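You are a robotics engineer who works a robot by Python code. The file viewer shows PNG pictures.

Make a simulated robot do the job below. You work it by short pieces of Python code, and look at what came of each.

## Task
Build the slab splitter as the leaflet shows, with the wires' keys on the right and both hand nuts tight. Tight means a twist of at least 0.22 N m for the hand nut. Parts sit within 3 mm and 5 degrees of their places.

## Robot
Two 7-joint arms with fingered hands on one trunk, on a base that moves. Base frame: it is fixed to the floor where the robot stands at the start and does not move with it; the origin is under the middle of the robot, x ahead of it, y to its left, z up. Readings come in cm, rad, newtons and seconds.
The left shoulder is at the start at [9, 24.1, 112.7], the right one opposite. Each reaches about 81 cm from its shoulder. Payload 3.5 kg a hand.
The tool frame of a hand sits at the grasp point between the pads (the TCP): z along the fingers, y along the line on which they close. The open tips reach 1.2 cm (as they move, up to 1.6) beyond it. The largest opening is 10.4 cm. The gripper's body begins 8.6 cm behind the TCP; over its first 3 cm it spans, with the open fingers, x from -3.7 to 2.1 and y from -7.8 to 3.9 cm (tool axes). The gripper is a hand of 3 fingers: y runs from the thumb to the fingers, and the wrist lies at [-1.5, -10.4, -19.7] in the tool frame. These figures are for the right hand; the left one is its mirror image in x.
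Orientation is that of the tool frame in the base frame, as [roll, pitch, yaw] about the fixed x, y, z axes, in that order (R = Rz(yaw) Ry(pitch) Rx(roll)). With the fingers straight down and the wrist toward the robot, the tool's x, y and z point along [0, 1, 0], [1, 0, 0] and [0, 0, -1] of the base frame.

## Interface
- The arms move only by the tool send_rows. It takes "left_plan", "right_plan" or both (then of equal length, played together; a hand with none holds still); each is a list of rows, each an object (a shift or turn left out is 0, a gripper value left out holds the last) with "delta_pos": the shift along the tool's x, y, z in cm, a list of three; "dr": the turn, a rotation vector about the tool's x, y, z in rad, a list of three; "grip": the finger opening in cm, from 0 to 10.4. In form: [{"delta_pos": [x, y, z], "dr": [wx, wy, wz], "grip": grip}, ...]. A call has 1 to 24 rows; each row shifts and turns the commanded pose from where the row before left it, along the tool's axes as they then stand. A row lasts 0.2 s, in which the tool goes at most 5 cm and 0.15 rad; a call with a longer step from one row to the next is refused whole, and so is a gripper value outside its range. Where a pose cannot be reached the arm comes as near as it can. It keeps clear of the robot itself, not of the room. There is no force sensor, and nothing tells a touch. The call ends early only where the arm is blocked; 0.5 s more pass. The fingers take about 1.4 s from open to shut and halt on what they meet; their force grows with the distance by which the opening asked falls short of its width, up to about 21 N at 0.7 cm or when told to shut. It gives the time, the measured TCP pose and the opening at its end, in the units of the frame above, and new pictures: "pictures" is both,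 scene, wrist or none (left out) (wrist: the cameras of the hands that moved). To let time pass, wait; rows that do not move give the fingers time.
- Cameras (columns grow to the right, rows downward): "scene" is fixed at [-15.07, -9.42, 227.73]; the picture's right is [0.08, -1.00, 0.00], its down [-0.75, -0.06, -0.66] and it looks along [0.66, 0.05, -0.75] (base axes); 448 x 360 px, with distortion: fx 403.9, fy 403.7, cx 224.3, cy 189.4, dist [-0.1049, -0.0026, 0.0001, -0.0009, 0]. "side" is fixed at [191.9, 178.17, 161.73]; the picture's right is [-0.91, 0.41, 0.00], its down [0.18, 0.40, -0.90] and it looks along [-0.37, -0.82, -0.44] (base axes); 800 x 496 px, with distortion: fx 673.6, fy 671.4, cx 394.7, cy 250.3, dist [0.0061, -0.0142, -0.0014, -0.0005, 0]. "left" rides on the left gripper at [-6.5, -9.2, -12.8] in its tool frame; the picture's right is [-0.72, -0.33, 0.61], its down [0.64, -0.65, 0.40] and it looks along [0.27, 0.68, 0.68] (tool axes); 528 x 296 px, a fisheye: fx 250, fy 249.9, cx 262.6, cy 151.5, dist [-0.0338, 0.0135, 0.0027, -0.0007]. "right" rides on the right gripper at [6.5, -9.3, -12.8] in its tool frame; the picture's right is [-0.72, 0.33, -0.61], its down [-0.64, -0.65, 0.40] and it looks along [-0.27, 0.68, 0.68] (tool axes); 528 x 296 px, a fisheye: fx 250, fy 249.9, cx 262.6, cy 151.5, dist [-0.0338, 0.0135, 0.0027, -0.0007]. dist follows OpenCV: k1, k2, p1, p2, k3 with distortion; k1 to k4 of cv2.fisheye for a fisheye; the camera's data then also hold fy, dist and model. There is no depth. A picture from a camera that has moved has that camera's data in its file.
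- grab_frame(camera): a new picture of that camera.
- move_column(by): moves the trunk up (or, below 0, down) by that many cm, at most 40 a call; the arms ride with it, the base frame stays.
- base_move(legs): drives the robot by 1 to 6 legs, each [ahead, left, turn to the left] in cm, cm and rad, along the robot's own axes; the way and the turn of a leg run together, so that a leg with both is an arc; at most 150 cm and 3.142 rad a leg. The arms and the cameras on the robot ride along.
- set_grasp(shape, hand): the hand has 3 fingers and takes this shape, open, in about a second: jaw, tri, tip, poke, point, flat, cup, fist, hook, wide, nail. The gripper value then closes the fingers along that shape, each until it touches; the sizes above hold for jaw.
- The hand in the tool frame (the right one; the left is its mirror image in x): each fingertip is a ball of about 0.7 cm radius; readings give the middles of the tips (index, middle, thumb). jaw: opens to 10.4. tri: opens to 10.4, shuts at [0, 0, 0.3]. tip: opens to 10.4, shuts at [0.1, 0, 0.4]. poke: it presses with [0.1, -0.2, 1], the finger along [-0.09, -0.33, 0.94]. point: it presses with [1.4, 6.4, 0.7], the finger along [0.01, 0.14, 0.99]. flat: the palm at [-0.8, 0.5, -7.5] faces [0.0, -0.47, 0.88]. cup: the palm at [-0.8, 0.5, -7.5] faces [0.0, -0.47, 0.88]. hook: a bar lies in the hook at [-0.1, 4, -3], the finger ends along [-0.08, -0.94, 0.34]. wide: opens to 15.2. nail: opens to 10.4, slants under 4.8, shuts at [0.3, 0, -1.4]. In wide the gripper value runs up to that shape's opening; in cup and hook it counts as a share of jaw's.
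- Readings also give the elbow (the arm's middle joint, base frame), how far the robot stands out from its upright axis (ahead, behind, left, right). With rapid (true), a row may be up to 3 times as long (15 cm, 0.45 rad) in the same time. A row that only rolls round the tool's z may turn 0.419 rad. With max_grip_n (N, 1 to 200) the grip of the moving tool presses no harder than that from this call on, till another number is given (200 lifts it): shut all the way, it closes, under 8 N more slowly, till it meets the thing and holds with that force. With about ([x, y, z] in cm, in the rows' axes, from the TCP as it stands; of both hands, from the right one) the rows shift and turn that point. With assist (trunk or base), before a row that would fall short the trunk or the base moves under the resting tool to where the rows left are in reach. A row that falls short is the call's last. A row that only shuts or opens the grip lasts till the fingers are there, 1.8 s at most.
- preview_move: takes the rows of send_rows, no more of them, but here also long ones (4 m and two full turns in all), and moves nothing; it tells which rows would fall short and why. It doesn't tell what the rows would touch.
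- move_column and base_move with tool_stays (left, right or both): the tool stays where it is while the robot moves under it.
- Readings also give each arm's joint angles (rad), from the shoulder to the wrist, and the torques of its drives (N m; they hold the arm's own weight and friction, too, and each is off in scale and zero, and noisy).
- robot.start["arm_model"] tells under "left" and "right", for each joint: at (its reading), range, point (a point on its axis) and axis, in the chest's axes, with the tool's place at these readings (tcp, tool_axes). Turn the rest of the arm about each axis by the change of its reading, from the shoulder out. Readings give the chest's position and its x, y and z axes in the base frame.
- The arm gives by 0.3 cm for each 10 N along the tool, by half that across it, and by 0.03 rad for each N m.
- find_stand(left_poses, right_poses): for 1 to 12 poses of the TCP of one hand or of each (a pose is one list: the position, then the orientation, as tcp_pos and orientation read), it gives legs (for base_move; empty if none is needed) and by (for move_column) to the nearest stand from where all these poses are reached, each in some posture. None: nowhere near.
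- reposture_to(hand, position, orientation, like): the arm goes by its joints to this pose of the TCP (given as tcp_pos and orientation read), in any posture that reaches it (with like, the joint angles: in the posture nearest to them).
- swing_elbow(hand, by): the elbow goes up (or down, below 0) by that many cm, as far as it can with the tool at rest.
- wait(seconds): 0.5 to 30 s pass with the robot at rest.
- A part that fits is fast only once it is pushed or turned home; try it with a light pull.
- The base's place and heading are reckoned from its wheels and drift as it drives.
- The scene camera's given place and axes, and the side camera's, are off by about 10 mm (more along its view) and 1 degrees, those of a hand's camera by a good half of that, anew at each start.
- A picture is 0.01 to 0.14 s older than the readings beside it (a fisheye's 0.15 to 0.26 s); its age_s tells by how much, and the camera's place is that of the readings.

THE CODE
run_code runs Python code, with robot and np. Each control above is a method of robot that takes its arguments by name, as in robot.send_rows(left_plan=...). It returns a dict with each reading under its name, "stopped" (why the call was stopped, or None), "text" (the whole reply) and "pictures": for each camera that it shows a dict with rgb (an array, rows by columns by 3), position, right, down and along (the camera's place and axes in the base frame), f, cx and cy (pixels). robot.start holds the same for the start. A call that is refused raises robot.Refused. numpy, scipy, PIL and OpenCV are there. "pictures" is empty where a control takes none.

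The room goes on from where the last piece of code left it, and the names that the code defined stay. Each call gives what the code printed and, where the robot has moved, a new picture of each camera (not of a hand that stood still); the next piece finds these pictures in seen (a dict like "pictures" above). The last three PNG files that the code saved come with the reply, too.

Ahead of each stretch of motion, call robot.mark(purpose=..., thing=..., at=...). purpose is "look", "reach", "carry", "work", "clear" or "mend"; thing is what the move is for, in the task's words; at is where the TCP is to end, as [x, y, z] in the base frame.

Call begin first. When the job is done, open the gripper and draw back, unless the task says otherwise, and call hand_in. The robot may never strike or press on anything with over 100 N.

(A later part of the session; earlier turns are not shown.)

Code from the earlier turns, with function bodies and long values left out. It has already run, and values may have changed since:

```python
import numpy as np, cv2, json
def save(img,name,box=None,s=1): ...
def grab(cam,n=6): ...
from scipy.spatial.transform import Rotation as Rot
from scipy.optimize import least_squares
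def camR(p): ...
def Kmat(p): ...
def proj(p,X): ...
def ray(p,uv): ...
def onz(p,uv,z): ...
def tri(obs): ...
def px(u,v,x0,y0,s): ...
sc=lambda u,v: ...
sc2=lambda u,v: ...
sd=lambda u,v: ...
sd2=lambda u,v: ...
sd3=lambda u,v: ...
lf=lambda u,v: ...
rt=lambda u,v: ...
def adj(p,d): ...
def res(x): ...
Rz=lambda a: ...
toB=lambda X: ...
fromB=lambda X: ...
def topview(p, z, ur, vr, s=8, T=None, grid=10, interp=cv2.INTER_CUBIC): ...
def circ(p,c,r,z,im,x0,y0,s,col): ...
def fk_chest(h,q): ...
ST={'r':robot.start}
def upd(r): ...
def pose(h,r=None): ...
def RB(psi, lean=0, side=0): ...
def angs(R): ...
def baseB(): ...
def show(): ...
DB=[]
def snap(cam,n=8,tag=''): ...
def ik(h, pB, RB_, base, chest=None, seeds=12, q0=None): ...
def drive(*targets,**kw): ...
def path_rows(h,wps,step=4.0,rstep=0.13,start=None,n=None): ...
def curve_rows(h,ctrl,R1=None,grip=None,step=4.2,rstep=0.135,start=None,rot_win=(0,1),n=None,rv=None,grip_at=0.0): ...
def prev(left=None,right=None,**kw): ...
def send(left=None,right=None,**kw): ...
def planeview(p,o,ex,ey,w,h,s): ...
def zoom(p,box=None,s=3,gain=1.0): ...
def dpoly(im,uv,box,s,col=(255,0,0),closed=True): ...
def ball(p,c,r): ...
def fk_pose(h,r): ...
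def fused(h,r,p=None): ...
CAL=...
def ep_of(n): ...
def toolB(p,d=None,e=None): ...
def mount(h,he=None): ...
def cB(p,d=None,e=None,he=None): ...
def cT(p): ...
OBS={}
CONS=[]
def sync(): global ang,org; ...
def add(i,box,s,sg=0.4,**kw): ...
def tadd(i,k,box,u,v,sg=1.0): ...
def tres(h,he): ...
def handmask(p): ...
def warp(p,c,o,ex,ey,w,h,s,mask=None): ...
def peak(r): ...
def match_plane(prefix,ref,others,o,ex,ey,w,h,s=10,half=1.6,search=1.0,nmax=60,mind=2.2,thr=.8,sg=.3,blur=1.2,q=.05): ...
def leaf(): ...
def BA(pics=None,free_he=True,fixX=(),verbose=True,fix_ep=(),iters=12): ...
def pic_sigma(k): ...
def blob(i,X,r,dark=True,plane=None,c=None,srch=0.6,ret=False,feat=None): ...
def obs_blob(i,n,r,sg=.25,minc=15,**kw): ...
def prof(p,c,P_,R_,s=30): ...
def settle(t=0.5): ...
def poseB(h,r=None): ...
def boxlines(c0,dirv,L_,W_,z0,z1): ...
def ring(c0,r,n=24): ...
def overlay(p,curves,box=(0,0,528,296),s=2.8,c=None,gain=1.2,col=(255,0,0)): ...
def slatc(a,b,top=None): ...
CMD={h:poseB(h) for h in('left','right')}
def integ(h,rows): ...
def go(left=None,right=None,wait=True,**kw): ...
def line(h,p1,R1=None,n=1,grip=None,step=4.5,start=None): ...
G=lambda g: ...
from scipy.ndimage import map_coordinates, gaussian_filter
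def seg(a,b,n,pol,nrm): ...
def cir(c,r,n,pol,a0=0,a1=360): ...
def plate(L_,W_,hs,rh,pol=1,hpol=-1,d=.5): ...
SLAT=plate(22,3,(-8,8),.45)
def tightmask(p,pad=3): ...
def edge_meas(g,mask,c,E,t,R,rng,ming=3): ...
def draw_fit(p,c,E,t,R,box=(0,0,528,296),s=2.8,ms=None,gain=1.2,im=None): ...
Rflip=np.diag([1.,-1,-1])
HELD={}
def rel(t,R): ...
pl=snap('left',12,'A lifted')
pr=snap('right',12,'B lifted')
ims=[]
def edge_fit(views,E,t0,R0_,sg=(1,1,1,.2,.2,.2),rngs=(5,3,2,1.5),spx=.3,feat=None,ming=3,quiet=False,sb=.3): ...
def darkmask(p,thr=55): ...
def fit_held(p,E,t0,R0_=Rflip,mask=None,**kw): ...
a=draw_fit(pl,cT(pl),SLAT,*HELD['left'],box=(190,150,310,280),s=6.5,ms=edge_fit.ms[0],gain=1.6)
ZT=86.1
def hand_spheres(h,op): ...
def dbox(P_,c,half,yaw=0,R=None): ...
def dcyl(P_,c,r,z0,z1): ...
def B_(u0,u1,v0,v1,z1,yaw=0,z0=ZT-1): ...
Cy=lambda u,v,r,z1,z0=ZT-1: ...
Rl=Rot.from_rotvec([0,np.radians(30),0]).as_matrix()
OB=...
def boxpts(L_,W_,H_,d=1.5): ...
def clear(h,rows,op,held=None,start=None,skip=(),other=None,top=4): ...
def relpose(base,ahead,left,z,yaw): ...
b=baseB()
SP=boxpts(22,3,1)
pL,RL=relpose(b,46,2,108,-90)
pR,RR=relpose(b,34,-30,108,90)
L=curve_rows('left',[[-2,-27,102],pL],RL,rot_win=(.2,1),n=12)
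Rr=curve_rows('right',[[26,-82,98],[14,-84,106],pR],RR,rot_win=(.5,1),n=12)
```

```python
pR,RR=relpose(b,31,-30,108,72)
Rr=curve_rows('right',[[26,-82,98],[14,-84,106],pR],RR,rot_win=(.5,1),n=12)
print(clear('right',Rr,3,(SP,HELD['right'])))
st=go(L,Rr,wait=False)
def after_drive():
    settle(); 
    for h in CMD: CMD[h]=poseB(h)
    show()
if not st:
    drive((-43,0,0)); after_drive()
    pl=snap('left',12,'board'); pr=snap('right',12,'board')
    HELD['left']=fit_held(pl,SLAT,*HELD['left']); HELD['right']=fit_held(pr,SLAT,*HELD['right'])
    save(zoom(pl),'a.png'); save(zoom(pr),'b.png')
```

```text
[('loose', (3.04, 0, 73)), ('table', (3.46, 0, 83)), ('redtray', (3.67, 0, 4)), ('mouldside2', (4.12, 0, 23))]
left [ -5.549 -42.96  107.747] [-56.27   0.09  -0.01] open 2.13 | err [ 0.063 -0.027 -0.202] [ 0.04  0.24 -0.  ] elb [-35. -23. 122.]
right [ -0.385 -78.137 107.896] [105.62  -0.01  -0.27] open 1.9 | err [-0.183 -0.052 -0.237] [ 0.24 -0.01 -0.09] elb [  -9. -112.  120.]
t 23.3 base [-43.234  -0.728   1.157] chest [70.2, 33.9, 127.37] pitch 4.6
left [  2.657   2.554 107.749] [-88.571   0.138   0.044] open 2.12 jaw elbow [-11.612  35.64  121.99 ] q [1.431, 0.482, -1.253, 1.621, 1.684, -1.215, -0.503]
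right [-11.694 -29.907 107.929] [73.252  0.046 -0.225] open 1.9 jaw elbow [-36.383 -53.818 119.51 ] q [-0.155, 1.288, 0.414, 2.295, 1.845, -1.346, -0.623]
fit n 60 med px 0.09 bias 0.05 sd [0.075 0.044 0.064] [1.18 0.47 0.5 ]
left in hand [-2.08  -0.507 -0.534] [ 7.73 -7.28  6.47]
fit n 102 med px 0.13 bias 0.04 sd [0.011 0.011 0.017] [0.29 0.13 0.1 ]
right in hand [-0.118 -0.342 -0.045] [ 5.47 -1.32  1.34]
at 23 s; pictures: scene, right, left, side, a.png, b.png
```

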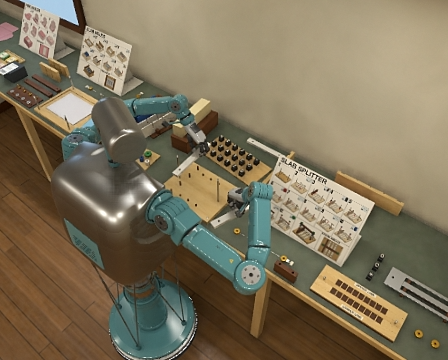

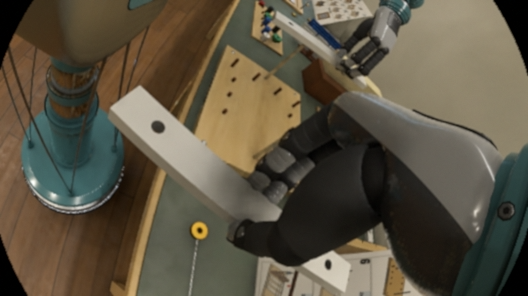

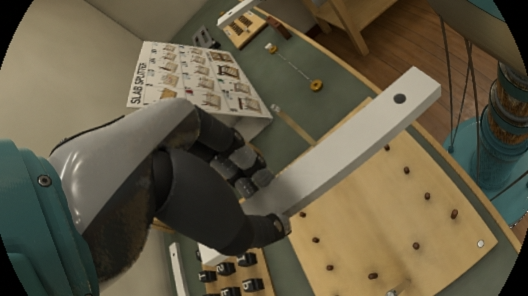

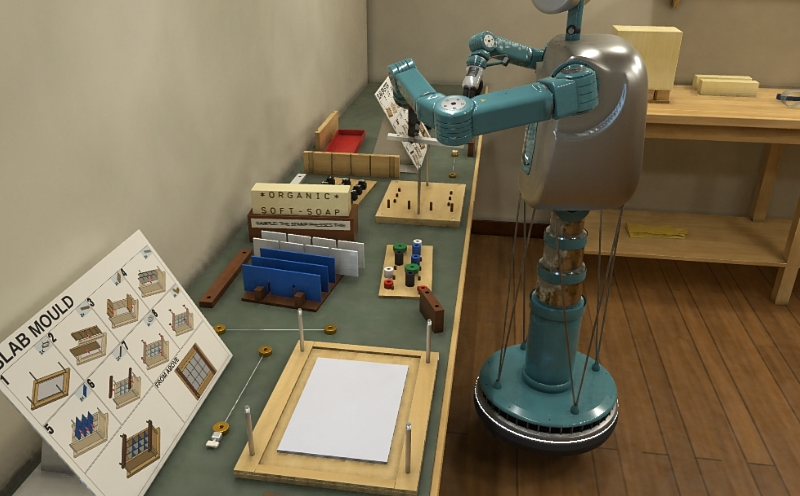

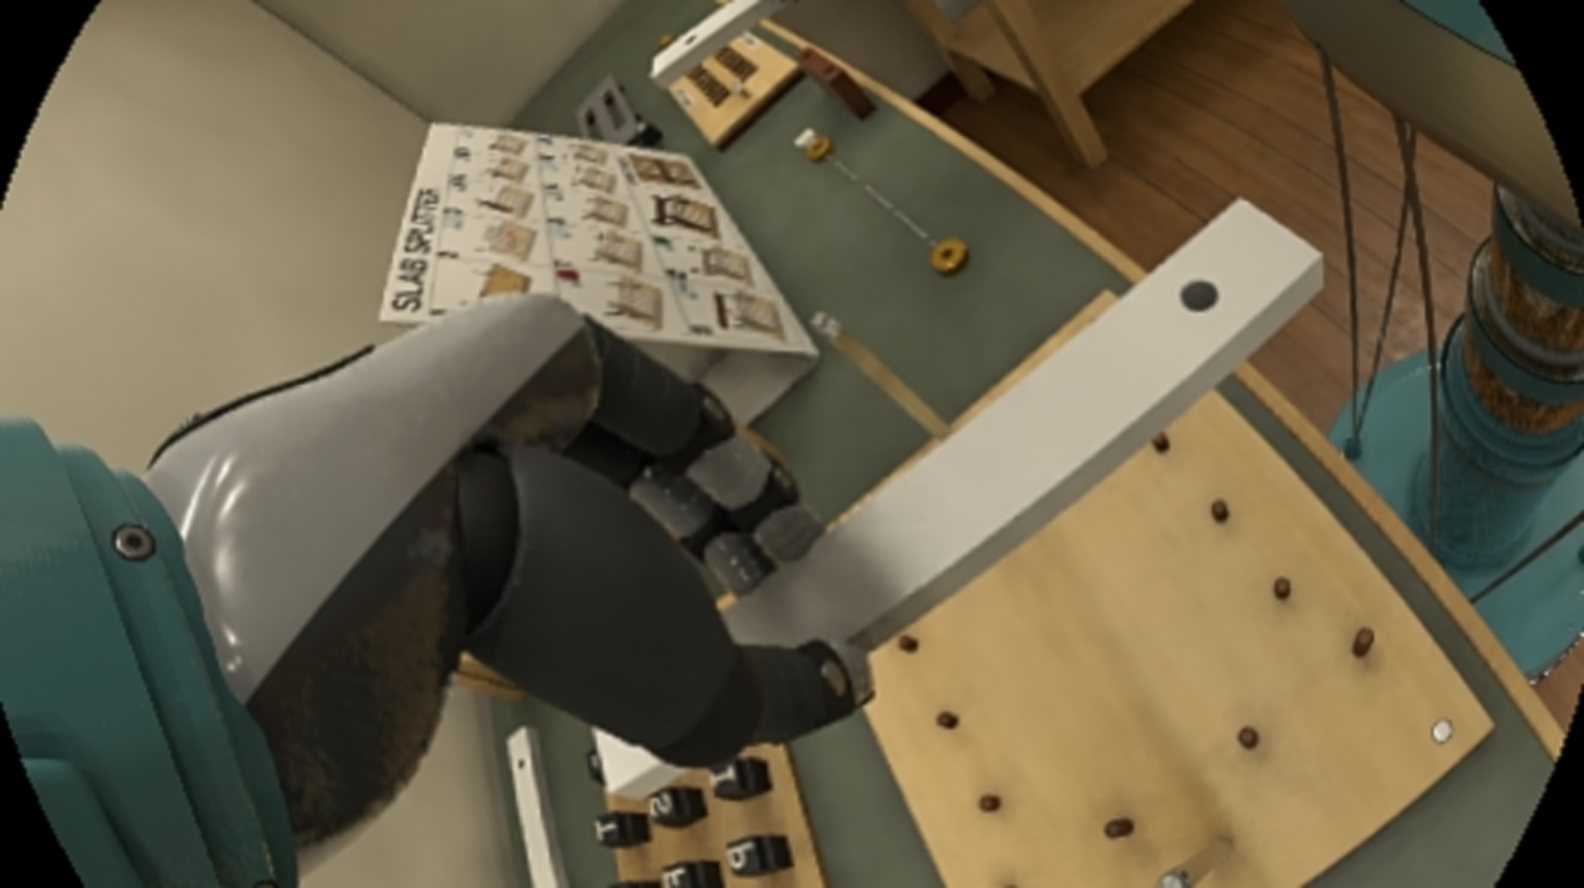

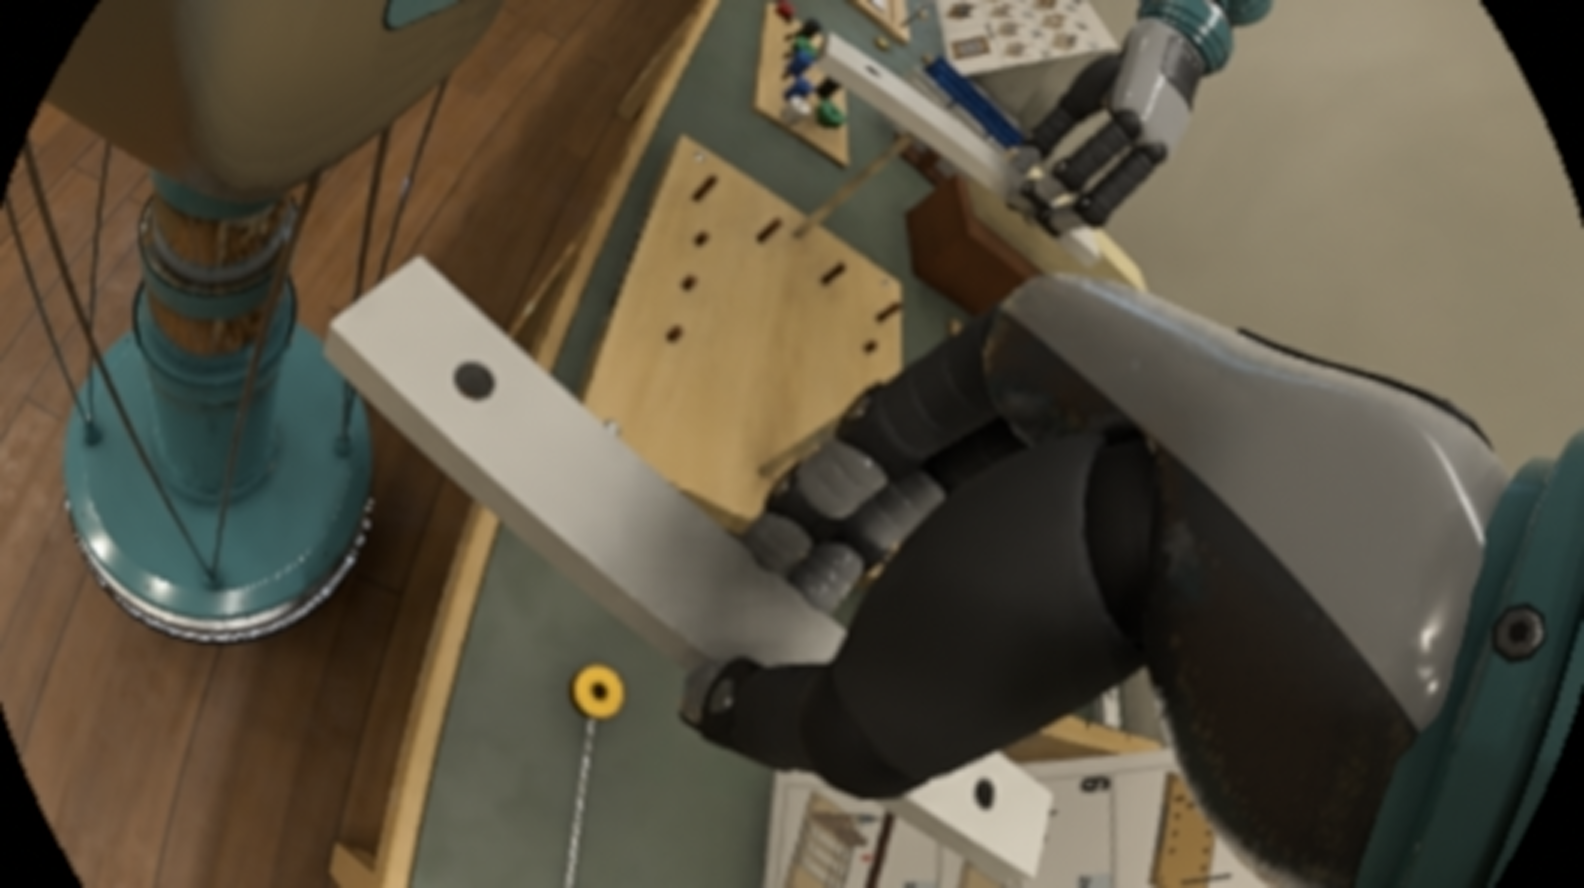

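```python
def pnp(c,pairs,t0,R0_,sg=(2,2,2,.3,.3,.3)):
    A=np.array([a for a,b in pairs],float); U=np.array([b for a,b in pairs],float)
    T=lambda x:(np.array(t0)+x[:3],R0_@Rot.from_rotvec(x[3:]).as_matrix())
    o=least_squares(lambda x:np.r_[((proj(c,T(x)[0]+A@T(x)[1].T)-U)/.5).ravel(),x/np.array(sg)],np.zeros(6)); print('pnp',(o.fun[:-6]*.5).round(1)); return T(o.x)
z3=lambda u,v:px(u,v,0,0,3)
t,R=pnp(cT(pl),[([-11,-1.5,0],z3(1243,198)),([-11,1.5,0],z3(1323,256)),([-8,0,0],z3(1199,296)),([11,1.5,0],z3(609,790))],[-3.7,.1,.3],Rflip); print(rel(t,R))
HELD['left']=fit_held(pl,SLAT,t,R,rngs=(2,1.5,1.5))
print(pl['id'],pr['id'])
add(pl['id'],(0,0),3,eyeA_L=(949,254),eyeA_R=(819,146),brd_FL=(1494,724),brd_FR=(1107,291),leaf_TL=(380,320),leaf_TR=(432,124),leaf_BL=(818,353),slatC_h2=(521,764),
    p_n0=(1161,442),p_n1=(1220,511),p_n2=(1283,588),p_f0=(908,644),p_f1=(947,720),p_f2=(990,803),q0=(1363,643),q1=(1248,738),q2=(1119,828),screwFL=(1442,731),rodR_t=(822,321))
add(pr['id'],(0,0),3,eyeA_L=(599,691),brd_FL=(683,135),brd_BL=(903,286),p_n0=(674,334),p_n1=(688,284),p_n2=(701,239),p_f2=(870,347),q0=(705,188),q1=(769,231),q2=(833,274),q3=(888,312),screwFL=(698,158),tray_b=(755,107),tray_a=(848,165),green1=(831,110),rodL_b=(797,235),rodR_b=(762,473))
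add(9,(350,160),7,.4,p_n0=(708,229),p_n1=(700,268),p_f0=(345,208),p_f1=(329,245),p_f2=(313,286),q1=(568,323),q2=(413,315),q3=(269,305),screwFL=(720,409))
add(8,(140,90),4,.5,p_n0=(224,460),p_n1=(192,440),p_n2=(161,420),p_f1=(283,357),p_f2=(252,339),q0=(126,404),q1=(161,374),q2=(198,342),q3=(231,312),rodR_t=(313,357))
add(4,(210,40),4.5,p_f0=(291,796),p_f1=(236,796),p_f2=(185,795))
CONS.append((['rodR_t','rodR_b','rodL_t'],lambda X:np.r_[(X[0,:2]-X[1,:2])/.02,(X[0,2]-X[2,2])/.1]))
BA(verbose=3); X=CAL['X']
for n in X:
    if n.startswith(('p_','q','rod','brd','screw')): print(n,X[n],BA.sd.get(('X',n)))
show()
```

```text
pnp [-1.3  0.2  1.  -0.1  0.2  0.1  0.  -0.2]
(array([-3.725,  0.092,  0.489]), array([ 3.42,  4.01, -0.26]))
fit n 83 med px 0.10 bias -0.14 sd [0.025 0.02  0.029] [0.33 0.19 0.15]
left in hand [-3.666 -0.026  0.355] [ 5.51  3.81 -0.73]
20 21
('he', 'left') [-0.1272, -0.0674, -0.5763, 0.0073, -0.0067, -0.0068] sd [0.0614, 0.0585, 0.0624, 0.0012, 0.0011, 0.0018]
('he', 'right') [-0.3099, 0.6367, 0.1623, 0.0009, -0.0046, -0.0097] sd [0.0571, 0.0548, 0.0676, 0.0013, 0.0013, 0.0017]
('ep', 1) [104.4694, 12.281, -0.5827] sd [0.117, 0.0944, 0.0027]
('ep', 2) [104.4575, 12.9654, -0.559] sd [0.0703, 0.0848, 0.0026]
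pic 15 right B low 1 med 0.09 [-0.021 -0.014 -0.007 -0.    -0.     0.   ] []
pic 20 left board 19 med 0.13 [ 0.007 -0.001 -0.006 -0.    -0.     0.001] []
pic 21 right board 17 med 0.20 [-0.007  0.001 -0.013 -0.     0.001 -0.   ] []
rodR_b [  0.    -11.641  88.143] [0.005 0.071 0.08 ]
rodL_b [-0.    11.641 88.143] [0.005 0.071 0.08 ]
rodL_t [  0.     11.641 102.474] [0.02  0.073 0.114]
brd_FL [-11.987  14.797  88.142] [0.062 0.093 0.081]
brd_BL [11.959 14.794 88.142] [0.082 0.096 0.081]
brd_BR [ 11.956 -15.065  88.138] [0.081 0.105 0.081]
brd_FR [-11.98  -15.061  88.134] [0.063 0.105 0.081]
p_n0 [-8.04  -5.471 88.601] [0.059 0.093 0.092]
p_n1 [-8.028 -0.801 88.568] [0.059 0.092 0.096]
p_n2 [-8.058  3.927 88.604] [0.063 0.092 0.113]
p_f0 [ 7.969 -5.443 88.636] [0.071 0.106 0.121]
p_f1 [ 7.957 -0.77  88.672] [0.07  0.099 0.119]
p_f2 [ 7.95   3.945 88.635] [0.066 0.091 0.101]
q0 [-9.227  8.25  89.453] [0.065 0.093 0.12 ]
q1 [-3.224  8.209 89.371] [0.061 0.091 0.106]
q2 [ 3.17   8.225 89.353] [0.065 0.091 0.108]
screwFL [-10.036  13.407  88.09 ] [0.07  0.097 0.115]
rodR_t [  0.002 -11.643 102.564] [0.02  0.073 0.095]
q3 [ 9.148  8.255 89.397] [0.098 0.146 0.113]
t 23.3 base [-42.895  -0.417  -0.173] chest [70.2, 33.9, 127.37] pitch 4.6
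left [  3.06    1.799 107.749] [-89.901   0.138   0.044] open 2.12 jaw elbow [-10.438  35.208 121.99 ] q [1.431, 0.482, -1.253, 1.621, 1.684, -1.215, -0.503]
right [-12.041 -30.319 107.929] [71.922  0.046 -0.225] open 1.9 jaw elbow [-37.279 -53.651 119.51 ] q [-0.155, 1.288, 0.414, 2.295, 1.845, -1.346, -0.623]
at 23 s; pictures: none, as the robot has not moved
```

```python
def crop_at(p,Xp,w=14,s=14,c=None,gain=1.3):
    c=c or cB(p); uv=proj(c,Xp)[0]; x0,y0=int(round(uv[0]))-w,int(round(uv[1]))-w; im=cv2.copyMakeBorder(p['rgb'],60,60,60,60,cv2.BORDER_CONSTANT)
    return zoom({'rgb':im},(x0+60,y0+60,x0+60+2*w,y0+60+2*w),s,gain),(x0,y0)
ims=[]
for p,n in[(pl,'p_n1'),(pl,'q0'),(pl,'rodR_t'),(pr,'q1'),(pl,'p_f1'),(pl,'q2'),(pl,'rodL_t'),(pr,'p_n0')]:
    im,b0=crop_at(p,X[n],14,13); c=cB(p)
    if n[0] in'pq':
        top=88.14+(1.0 if n[0]=='p' else 2.5)
        for z in(88.14,top): dpoly(im,proj(c,ring([X[n][0],X[n][1],z],.35)),b0,13,(0,255,255))
    ims.append(im)
save(np.vstack([np.hstack(ims[:4]),np.hstack(ims[4:])]),'a.png')
```

```text
at 23 s; pictures: a.png
```

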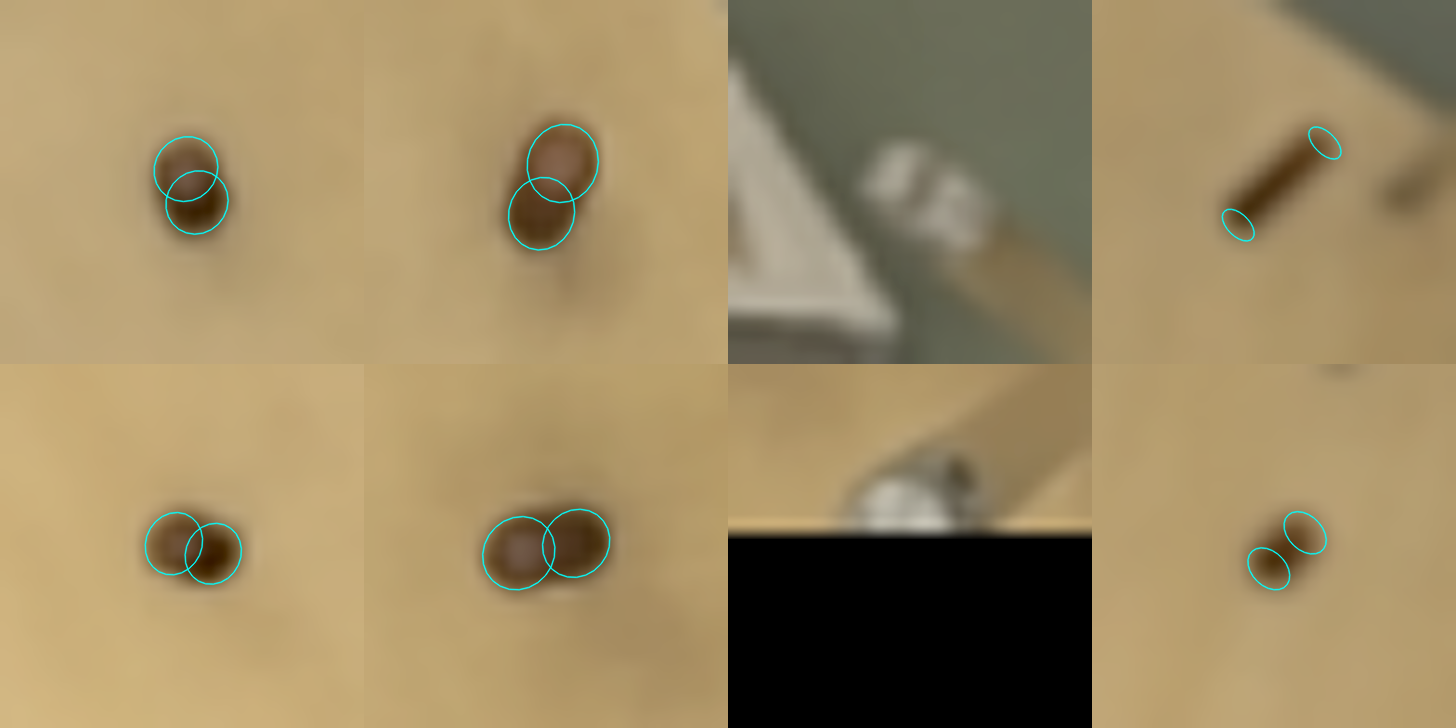

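```python
PEGS=['p_n0','p_n1','p_n2','p_f0','p_f1','p_f2','q0','q1','q2','q3']
def peg_uv(p,c,Xp,hh,mask=None,srch=4):
    s=6; uv=proj(c,Xp)[0]; H_,W_=p['rgb'].shape[:2]
    hull=np.vstack([proj(c,ring(Xp+[0,0,d*hh/2],.39)) for d in(-1,1)]); w=int(np.abs(hull-uv).max()+srch+5)
    x0,y0=int(uv[0])-w,int(uv[1])-w
    if hull.min()<2 or hull[:,0].max()>W_-3 or hull[:,1].max()>H_-3: return None
    if mask is not None and not mask[hull[:,1].astype(int),hull[:,0].astype(int)].all(): return None
    g=cv2.copyMakeBorder(p['rgb'],60,60,60,60,cv2.BORDER_REPLICATE)[y0+60:y0+60+2*w,x0+60:x0+60+2*w].astype(np.float32)
    g=cv2.resize(g[...,0]*.5+g[...,1]*.5,None,fx=s,fy=s,interpolation=cv2.INTER_CUBIC)
    T=np.zeros(g.shape,np.uint8); cv2.fillConvexPoly(T,cv2.convexHull((((hull-[x0,y0]+.5)*s-.5)*16).astype(np.int32)),1,shift=4)
    k=lambda r:cv2.getStructuringElement(cv2.MORPH_ELLIPSE,(2*r+1,2*r+1))
    out=cv2.dilate(T,k(int(2.6*s))); inn=cv2.dilate(T,k(int(1.4*s))); ker=T/T.sum()-(out-T)/(out-T).sum(); m=srch*s
    r=cv2.matchTemplate(g,ker[m:-m,m:-m].astype(np.float32),cv2.TM_CCORR); y,x=np.unravel_index(np.argmin(r),r.shape)
    sh=lambda A:np.roll(A,(y-m,x-m),(0,1)); T2,o2,i2=sh(T),sh(out),sh(inn); rg=g[(o2-i2)>0]; bg=np.median(rg)
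    if np.percentile(rg,4)<.78*bg or np.median(g[T2>0])>.72*bg: return None
    wt=np.clip(((bg-g)/bg-.14)/.16,0,1)*i2; Y,Xg=np.mgrid[:g.shape[0],:g.shape[1]]
    cen=np.array([(wt*Xg).sum(),(wt*Y).sum()])/wt.sum(); c0=np.array([(T*Xg).sum(),(T*Y).sum()])/T.sum(); ar=wt.sum()/T.sum()
    if not .7<ar<1.45: return None
    return uv+(cen-c0)/s,ar
def obs_pegs(p,names=PEGS,srch=4,mask=None,sg=.2):
    c=cB(p); got={}
    for n in names:
        o=peg_uv(p,c,CAL['X'][n],1.0 if n[0]=='p' else 2.5,tightmask(p) if mask is None else mask,srch)
        if o: OBS[p['id'],n]=(o[0],sg); got[n]=(o[0]-proj(c,CAL['X'][n])[0]).round(1).tolist()+[round(float(o[1]),2)]
    print(p['id'],got); return got
obs_pegs(pl); obs_pegs(pr)
CONS.append((PEGS[:6],lambda X:np.r_[X[:,2]-X[:,2].mean(),X[:3,0]-X[:3,0].mean(),X[3:,0]-X[3:,0].mean(),X[:3,1]-X[3:,1],X[3,0]-X[0,0]-16,X[0,1]+X[2,1]-2*X[1,1]]/.005))
CONS.append((PEGS[6:],lambda X:np.r_[X[:,2]-X[:,2].mean(),X[:,1]-X[:,1].mean(),X[1,0]-X[0,0]-X[3,0]+X[2,0]]/.005))
BA(verbose=2); X=CAL['X']
for n in PEGS: print(n,X[n])
def tool_for(h,tB,RBo):
    t,R=HELD[h]; Rt=RBo@R.T; return np.array(tB)-Rt@t,Rt
ZB=X['brd_FL'][2]
cA=(X['p_n1']+X['p_f1'])/2
pT,RT=tool_for('left',[cA[0],cA[1],ZB+3.0],Rz(0)); print(pT,angs(RT))
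L=curve_rows('left',[pT+[0,0,8],pT],RT,rot_win=(0,.6)); print(len(L),clear('left',L,3,(SP,HELD['left'])))
print(clear('left',line('left',pT-[0,0,2],start=(pT,RT)),3.6,start=(pT,RT))); print(prev(L))
```

```text
20 {'p_n0': [-0.3, -0.0, 1.04], 'p_n1': [0.0, 0.3, 1.04], 'p_n2': [-0.3, 0.5, 1.07], 'p_f1': [0.2, 0.0, 1.0], 'p_f2': [0.2, -0.1, 1.02], 'q0': [-0.3, 0.3, 1.07], 'q1': [0.2, 0.2, 1.03], 'q2': [0.3, -0.1, 1.01]}
21 {'p_n0': [-0.2, 0.0, 0.94], 'p_n1': [0.1, -0.3, 0.93], 'p_n2': [-0.1, -0.0, 0.96], 'p_f2': [-0.1, -0.2, 0.99], 'q0': [-0.4, 0.2, 1.02], 'q1': [-0.2, -0.1, 1.02], 'q2': [-0.3, -0.1, 1.02]}
('he', 'left') [-0.1367, -0.0823, -0.6007, 0.0074, -0.0067, -0.0068] sd [0.0607, 0.0553, 0.0597, 0.0011, 0.0011, 0.0018]
('he', 'right') [-0.3085, 0.6182, 0.1475, 0.0009, -0.0046, -0.0096] sd [0.0558, 0.0508, 0.0652, 0.0012, 0.0013, 0.0017]
('ep', 1) [104.4783, 12.2959, -0.5829] sd [0.1164, 0.0911, 0.0023]
('ep', 2) [104.4544, 12.9604, -0.5592] sd [0.0687, 0.0843, 0.0021]
pic 20 left board 19 med 0.19 [ 0.002  0.004  0.01  -0.     0.     0.   ] []
pic 21 right board 17 med 0.23 [-0.002 -0.004 -0.014 -0.     0.001 -0.   ] []
p_n0 [-8.038 -5.486 88.579]
p_n1 [-8.036 -0.757 88.579]
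p_n2 [-8.036  3.972 88.578]
p_f0 [ 7.962 -5.486 88.579]
p_f1 [ 7.96  -0.757 88.579]
p_f2 [ 7.96   3.972 88.579]
q0 [-9.236  8.269 89.316]
q1 [-3.247  8.269 89.316]
q2 [ 3.132  8.268 89.316]
q3 [ 9.12   8.269 89.316]
[ 3.644 -0.808 91.237] [-90.552   5.531  -3.782]
4 [('rodL', (0.47, 3, 20)), ('board', (1.83, 3, 2)), ('table', (3.83, 3, 2)), ('letters', (6.06, 3, 83))]
[('board', (-0.2, 0, 2)), ('rodL', (0.11, 0, 20)), ('table', (1.8, 0, 2)), ('rodR', (5.97, 0, 5))]
every row is in reach
left fingertips at the last pose, as now bent (base frame): [[105.7, 9.2, 91.1], [107.2, 8.3, 91.1], [108.2, 12.0, 90.8]]
at 23 s; pictures: scene, side
```

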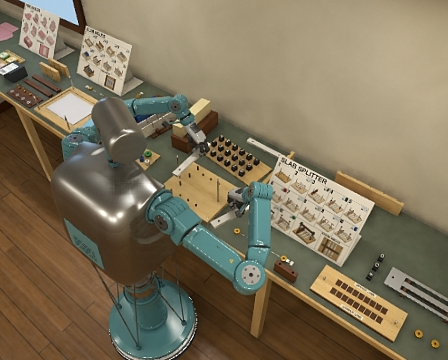

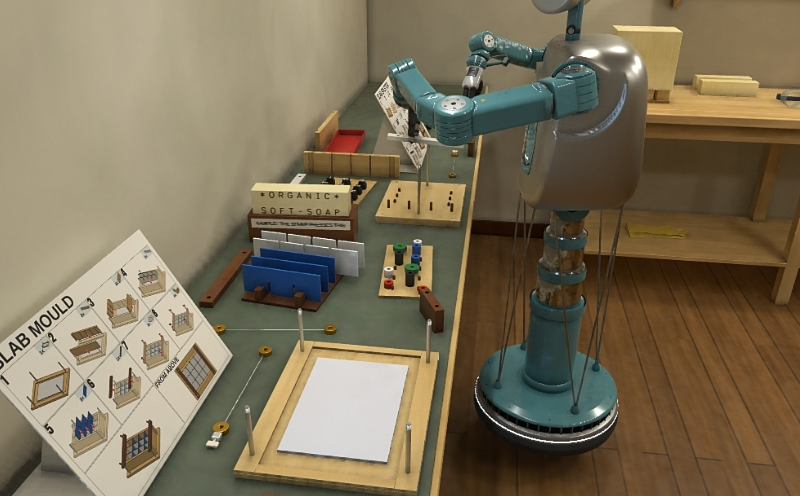

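```python
def tool_for(h,tB,RBo,ref=(0,0,0)):
    """tool pose that puts the model point ref at tB with the model turned as RBo"""
    t,R=HELD[h]; Rt=RBo@R.T; return np.array(tB)-Rt@(t+R@np.array(ref,float)),Rt
Rx=lambda d:Rot.from_rotvec([np.radians(d),0,0]).as_matrix(); Ry=lambda d:Rot.from_rotvec([0,np.radians(d),0]).as_matrix()
pT,RT=tool_for('left',[cA[0],cA[1],ZB+2.1],Rx(3.3),(0,0,-1)); print(pT,angs(RT))
L=curve_rows('left',[pT+[0,0,8],pT],RT,rot_win=(0,.6),n=5); print(len(L),clear('left',L,3,(SP,HELD['left'])))
print(clear('left',line('left',pT-[0,0,1.9],start=(pT,RT)),3.6,start=(pT,RT)))
robot.mark(purpose='carry',thing='first slat',at=list(fromB(pT-[0,0,1.9])))
go(L)
def where(p,E,holes,**kw):
    h=p['cam']; HELD[h]=fit_held(p,E,*HELD[h],**kw); P_,R_=toolB(p); t,R=HELD[h]; tb,Rb=P_+R_@t,R_@R
    print('tool',P_,angs(R_).round(2),'| part',tb,Rot.from_matrix(Rb).as_euler('xyz',degrees=True).round(2),'holes',[(tb+Rb@np.array(a)).round(3).tolist() for a in holes]); return tb,Rb
def locate(*ps,names=PEGS,srch=4):
    for p in ps: obs_pegs(p,names,srch)
    BA(pics=[p['id'] for p in ps],free_he=False,fixX=set(CAL['X']),fix_ep=set(CAL['ep']),verbose=False)
    for p in ps: print(' pic',p['id'],CAL['pic'].get(p['id']),{n:e.round(1).tolist() for (i,n),e in BA.errs.items() if i==p['id']})
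pl=snap('left',12,'A over'); locate(pl)
HS=[(-8,0,-1),(8,0,-1)]
tb,Rb=where(pl,SLAT,HS,rngs=(3,2,1.5)); print(X['p_n1'],X['p_f1'])
im=draw_fit(pl,cT(pl),SLAT,*HELD['left'],ms=edge_fit.ms[0])
for n in PEGS: dpoly(im,proj(cB(pl),ring([X[n][0],X[n][1],ZB],.39)),(0,0),2.8,(0,255,255))
save(im,'a.png')
```

```text
[ 3.644 -0.872 91.333] [-90.55    2.231  -3.814]
5 [('rodL', (1.33, 4, 20)), ('board', (2.04, 4, 23)), ('table', (4.04, 4, 23)), ('rodR', (5.9, 4, 5))]
[('board', (0.14, 0, 2)), ('rodL', (0.68, 0, 20)), ('table', (2.14, 0, 2)), ('rodR', (5.73, 0, 5))]
left [ 3.5   -0.775 91.543] [-90.46   2.31  -3.94] open 2.12 | err [ 0.197 -0.665  0.21 ] [-0.08  0.13 -1.23] elb [-12.  31. 114.]
22 {'p_n0': [0.1, 0.3, 1.09], 'p_n2': [-0.5, -0.2, 0.99]}
 pic 22 [-0.004  0.023  0.025 -0.     0.    -0.   ] {'p_n0': [-0.2, -0.2], 'p_n2': [0.2, 0.1]}
fit n 91 med px 0.07 bias -0.09 sd [0.022 0.014 0.02 ] [0.29 0.18 0.14]
left in hand [-3.705 -0.037  0.355] [ 5.45  4.11 -0.88]
tool [ 3.534 -0.769 91.583] [-90.48   2.31  -3.97] | part [-0.186 -0.705 91.484] [ 3.17 -0.15  0.21] holes [[-8.183, -0.678, 90.465], [7.817, -0.621, 90.506]]
[-8.036 -0.757 88.579] [ 7.96  -0.757 88.579]
at 25 s; pictures: scene, left, side, a.png
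```

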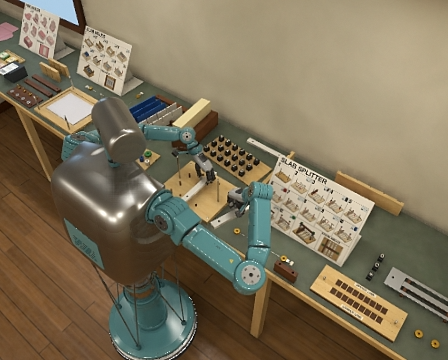

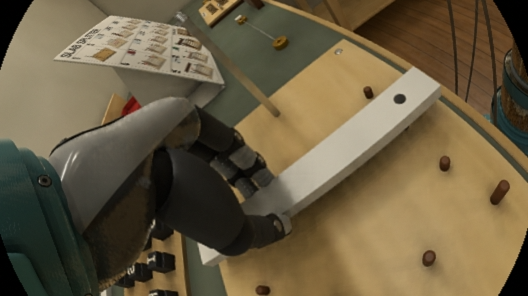

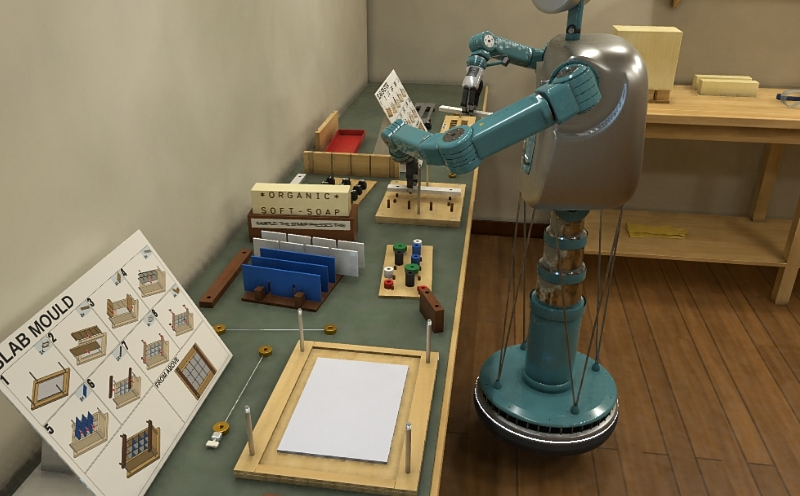

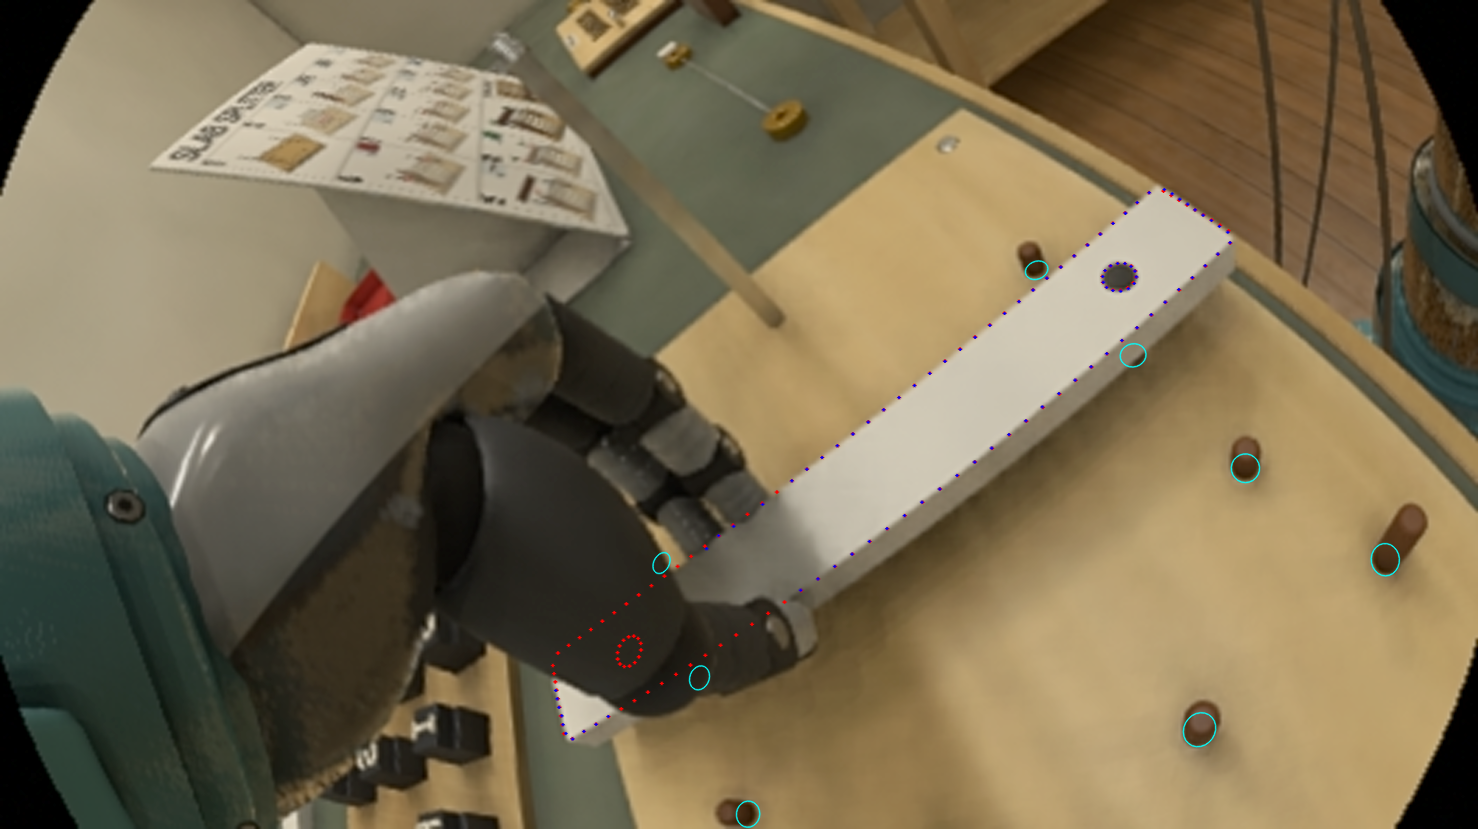

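```python
def peg_uv(p,c,Xp,hh,mask=None,srch=4):
    s=6; uv=proj(c,Xp)[0]; H_,W_=p['rgb'].shape[:2]
    hull=np.vstack([proj(c,ring(Xp+[0,0,d*hh/2],.39)) for d in(-1,1)]); w=int(np.abs(hull-uv).max()+srch+5)
    x0,y0=int(uv[0])-w,int(uv[1])-w
    if hull.min()<.5 or hull[:,0].max()>W_-1 or hull[:,1].max()>H_-.5: return None
    if mask is not None and not mask[hull[:,1].astype(int),hull[:,0].astype(int)].all(): return None
    g=cv2.copyMakeBorder(p['rgb'],60,60,60,60,cv2.BORDER_REPLICATE)[y0+60:y0+60+2*w,x0+60:x0+60+2*w].astype(np.float32)
    g=cv2.resize(g[...,1],None,fx=s,fy=s,interpolation=cv2.INTER_CUBIC)
    T=np.zeros(g.shape,np.uint8); cv2.fillConvexPoly(T,cv2.convexHull((((hull-[x0,y0]+.5)*s-.5)*16).astype(np.int32)),1,shift=4)
    k=lambda r:cv2.getStructuringElement(cv2.MORPH_ELLIPSE,(2*r+1,2*r+1))
    out=cv2.dilate(T,k(int(2.6*s))); inn=cv2.dilate(T,k(int(1.4*s))); ker=T/T.sum()-(out-T)/(out-T).sum(); m=srch*s
    gc=np.maximum(g,.65*np.median(g))
    r=cv2.matchTemplate(gc,ker[m:-m,m:-m].astype(np.float32),cv2.TM_CCORR); y,x=np.unravel_index(np.argmin(r),r.shape)
    sh=lambda A:np.roll(A,(y-m,x-m),(0,1)); T2,o2,i2=sh(T),sh(out),sh(inn); rm=(o2-i2)>0; rg=g[rm]
    Y,Xg=np.mgrid[:g.shape[0],:g.shape[1]]; co=np.linalg.lstsq(np.c_[Xg[rm],Y[rm],np.ones(rm.sum())],rg,rcond=None)[0]; bg=co[0]*Xg+co[1]*Y+co[2]
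    if np.percentile(np.abs(rg/bg[rm]-1),96)>.2 or np.median((g/bg)[T2>0])>.78: return None
    wt=np.clip(((bg-g)/bg-.15)/.15,0,1)*i2
    cen=np.array([(wt*Xg).sum(),(wt*Y).sum()])/wt.sum(); c0=np.array([(T*Xg).sum(),(T*Y).sum()])/T.sum(); ar=wt.sum()/T.sum()
    if not .7<ar<1.45: return None
    return uv+(cen-c0)/s,ar
def tightmask(p,pad=3):
    h=p['cam']; c=cT(p); t=np.array(p['r'][h+'_fingertips']); u=proj(c,t); sgn=1 if h=='right' else -1; cx=262.6; m=np.ones((296,528),np.uint8)
    M=lambda a:[(cx+sgn*(x-cx),y) for x,y in a]; dy=u[2][1]-232
    poly=M([(528,120),(470,140),(350,86),(328,95),(325,145),(300,175),(278,215)])+[tuple(u[2]+[sgn*14,-12]),tuple(u[2]+[-sgn*6,-15]),tuple(u[2]+[-sgn*16,-2]),tuple(u[2]+[-sgn*12,14]),tuple(u[2]+[sgn*10,24])]+M([(290,269+dy*.8),(315,262+dy*.6),(370,232),(392,265),(420,296),(528,296)])
    cv2.fillPoly(m,[np.array(poly,np.int32)],0); m=cv2.erode(m,np.ones((2*pad+1,2*pad+1),np.uint8))
    Y,Xg=np.mgrid[:296,:528]; m[np.hypot(Xg-262.6,Y-151.5)>268]=0
    return m
for k in [k for k in OBS if k[0] in(20,21,22) and k[1] in PEGS]: pass
obs_pegs(DB[20]); obs_pegs(DB[21]); obs_pegs(DB[22]); BA(verbose=3); X=CAL['X']
for n in PEGS: print(n,X[n])
ZB=X['brd_FL'][2]
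tb,Rb=where(pl,SLAT,HS,rngs=(2,1.5))
def fix(p,tB,RBo,ref=(0,0,0),n=1,grip=None,via=None):
    """rows from the tool pose measured in picture p to the one that puts the part at its goal"""
    h=p['cam']; pT,RT=tool_for(h,tB,RBo,ref); P_,R_=toolB(p)
    return curve_rows(h,([pT+via] if via is not None else [])+[pT],RT,start=(P_,R_),n=n,grip=grip)
for h in CMD: CMD[h]=poseB(h)
cA=(X['p_n1']+X['p_f1'])/2
go(fix(pl,[cA[0],cA[1],ZB+1.3],Rx(3.2),(0,0,-1),n=2))
pl=snap('left',12,'A near'); locate(pl); tb,Rb=where(pl,SLAT,HS,rngs=(3,2,1.5)); print(X['p_n1'],X['p_f1'],ZB)
```

```text
20 {'p_n0': [0.2, 0.4, 0.87], 'p_n1': [-0.1, 0.0, 1.05], 'p_n2': [-0.2, -0.1, 1.05], 'p_f1': [-0.0, -0.0, 1.02], 'p_f2': [-0.0, -0.2, 1.05], 'q0': [-0.0, -0.1, 1.08], 'q1': [-0.1, -0.1, 1.05], 'q2': [-0.2, -0.0, 1.04]}
21 {'p_n0': [-0.0, -0.1, 0.96], 'p_n1': [0.0, -0.1, 0.96], 'p_n2': [-0.1, -0.0, 0.97], 'p_f2': [0.1, -0.2, 1.03], 'q0': [0.1, -0.2, 1.05], 'q1': [-0.0, -0.1, 1.05], 'q2': [0.0, -0.0, 1.06]}
22 {'p_n2': [-0.2, -0.3, 1.01], 'q0': [0.1, 0.0, 1.02], 'q1': [-0.3, 0.3, 1.04]}
('he', 'left') [-0.1392, -0.0797, -0.5914, 0.0073, -0.0068, -0.0069] sd [0.0591, 0.0534, 0.0588, 0.0011, 0.0011, 0.0017]
('he', 'right') [-0.3088, 0.6279, 0.1511, 0.0011, -0.0047, -0.0095] sd [0.0554, 0.0494, 0.0639, 0.0012, 0.0013, 0.0017]
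('ep', 1) [104.4691, 12.2838, -0.5825] sd [0.1156, 0.0908, 0.0023]
('ep', 2) [104.4527, 12.9434, -0.5589] sd [0.0658, 0.0827, 0.002]
pic 20 left board 19 med 0.14 [ 0.011  0.001  0.009 -0.     0.     0.   ] []
pic 21 right board 17 med 0.22 [ 0.    -0.003 -0.015 -0.001  0.001 -0.001] []
pic 22 left A over 4 med 0.04 [-0.011  0.001 -0.003 -0.    -0.     0.   ] []
p_n0 [-8.036 -5.433 88.583]
p_n1 [-8.035 -0.742 88.584]
p_n2 [-8.036  3.949 88.584]
p_f0 [ 7.964 -5.433 88.584]
p_f1 [ 7.963 -0.742 88.584]
p_f2 [ 7.962  3.95  88.584]
q0 [-9.234  8.265 89.336]
q1 [-3.239  8.264 89.336]
q2 [ 3.144  8.264 89.336]
q3 [ 9.14   8.265 89.336]
fit n 91 med px 0.07 bias -0.09 sd [0.022 0.014 0.02 ] [0.29 0.18 0.14]
left in hand [-3.706 -0.032  0.363] [ 5.44  4.11 -0.89]
tool [ 3.519 -0.777 91.555] [-90.48   2.29  -3.95] | part [-0.203 -0.718 91.447] [ 3.18 -0.17  0.22] holes [[-8.2, -0.693, 90.425], [7.8, -0.632, 90.472]]
left [ 3.784 -0.945 90.416] [-91.03   2.31  -3.85] open 2.12 | err [ 0.124 -0.089 -0.089] [-0.02 -0.26 -0.33] elb [-12.  31. 113.]
23 {'p_n0': [-1.0, 0.0, 0.97], 'p_n2': [-0.6, 0.5, 0.98]}
 pic 23 [-0.058  0.008 -0.018  0.    -0.    -0.   ] {'p_n0': [0.3, 0.2], 'p_n2': [-0.1, -0.2]}
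fit n 91 med px 0.07 bias -0.13 sd [0.022 0.013 0.02 ] [0.3  0.18 0.14]
left in hand [-3.733 -0.017  0.388] [ 4.98  4.45 -1.09]
tool [ 3.752 -0.926 90.423] [-91.02   2.27  -3.89] | part [ 0.002 -0.847 90.288] [ 2.74 -0.57 -0.1 ] holes [[-7.988, -0.786, 89.209], [8.012, -0.813, 89.37]]
[-8.035 -0.742 88.584] [ 7.963 -0.742 88.584] 88.12125701635831
at 27 s; pictures: scene, left, side
```

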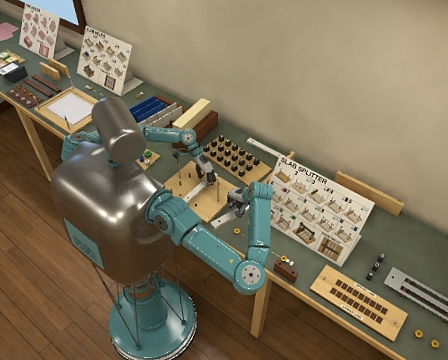

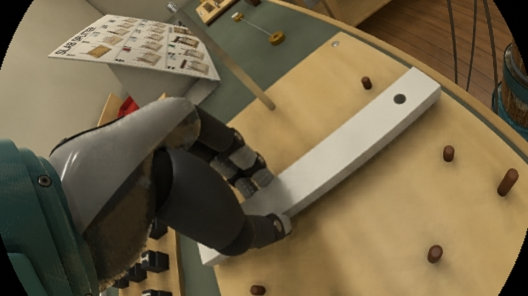

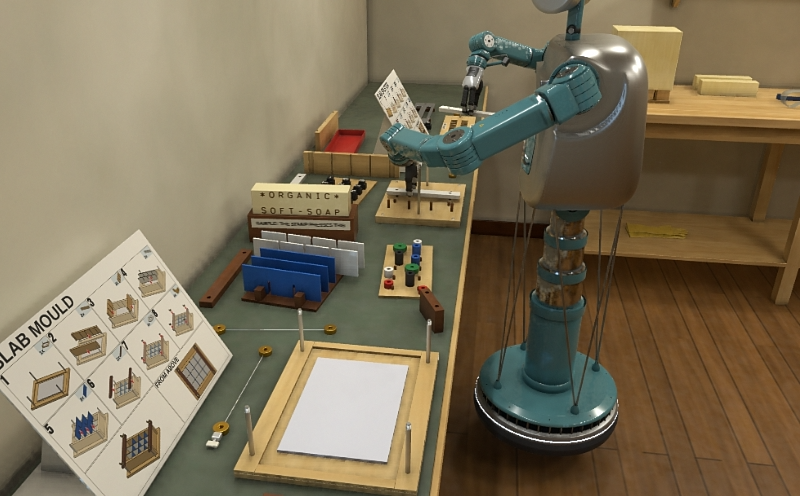

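```python
def dmove(h,d,n=1,grip=None,rot=None,step=4.5):
    p,R=poseB(h); return line(h,p+np.array(d,float),None if rot is None else rot@R,n=n,grip=grip,step=step)
go(dmove('left',[-.02,.03,-1.0],n=3))
pl=snap('left',12,'A in'); locate(pl); tb,Rb=where(pl,SLAT,HS,rngs=(4,3,2,1.5))
save(zoom(pl,(180,20,528,296),4,1.2),'a.png')
```

```text
left [ 3.824 -0.835 89.455] [-90.97   2.25  -3.98] open 2.12 | err [ 0.19  -0.009 -0.05 ] [ 0.03 -0.13 -0.28] elb [-12.  31. 113.]
24 {'p_n0': [-0.9, 0.5, 0.98], 'p_n2': [-0.5, 1.1, 0.98], 'p_f2': [-0.3, 0.7, 0.98]}
 pic 24 [-0.069 -0.02   0.016  0.001 -0.    -0.   ] {'p_n0': [0.4, 0.2], 'p_n2': [0.0, -0.2], 'p_f2': [-0.1, -0.1]}
fit n 92 med px 0.11 bias -0.03 sd [0.023 0.015 0.021] [0.31 0.18 0.15]
left in hand [-3.682 -0.045  0.29 ] [ 5.95  3.27 -1.02]
tool [ 3.765 -0.829 89.482] [-91.01   2.21  -3.95] | part [ 0.074 -0.72  89.445] [ 3.78  0.67 -0.19] holes [[-7.937, -0.627, 88.54], [8.062, -0.681, 88.353]]
at 28 s; pictures: scene, left, side, a.png
```

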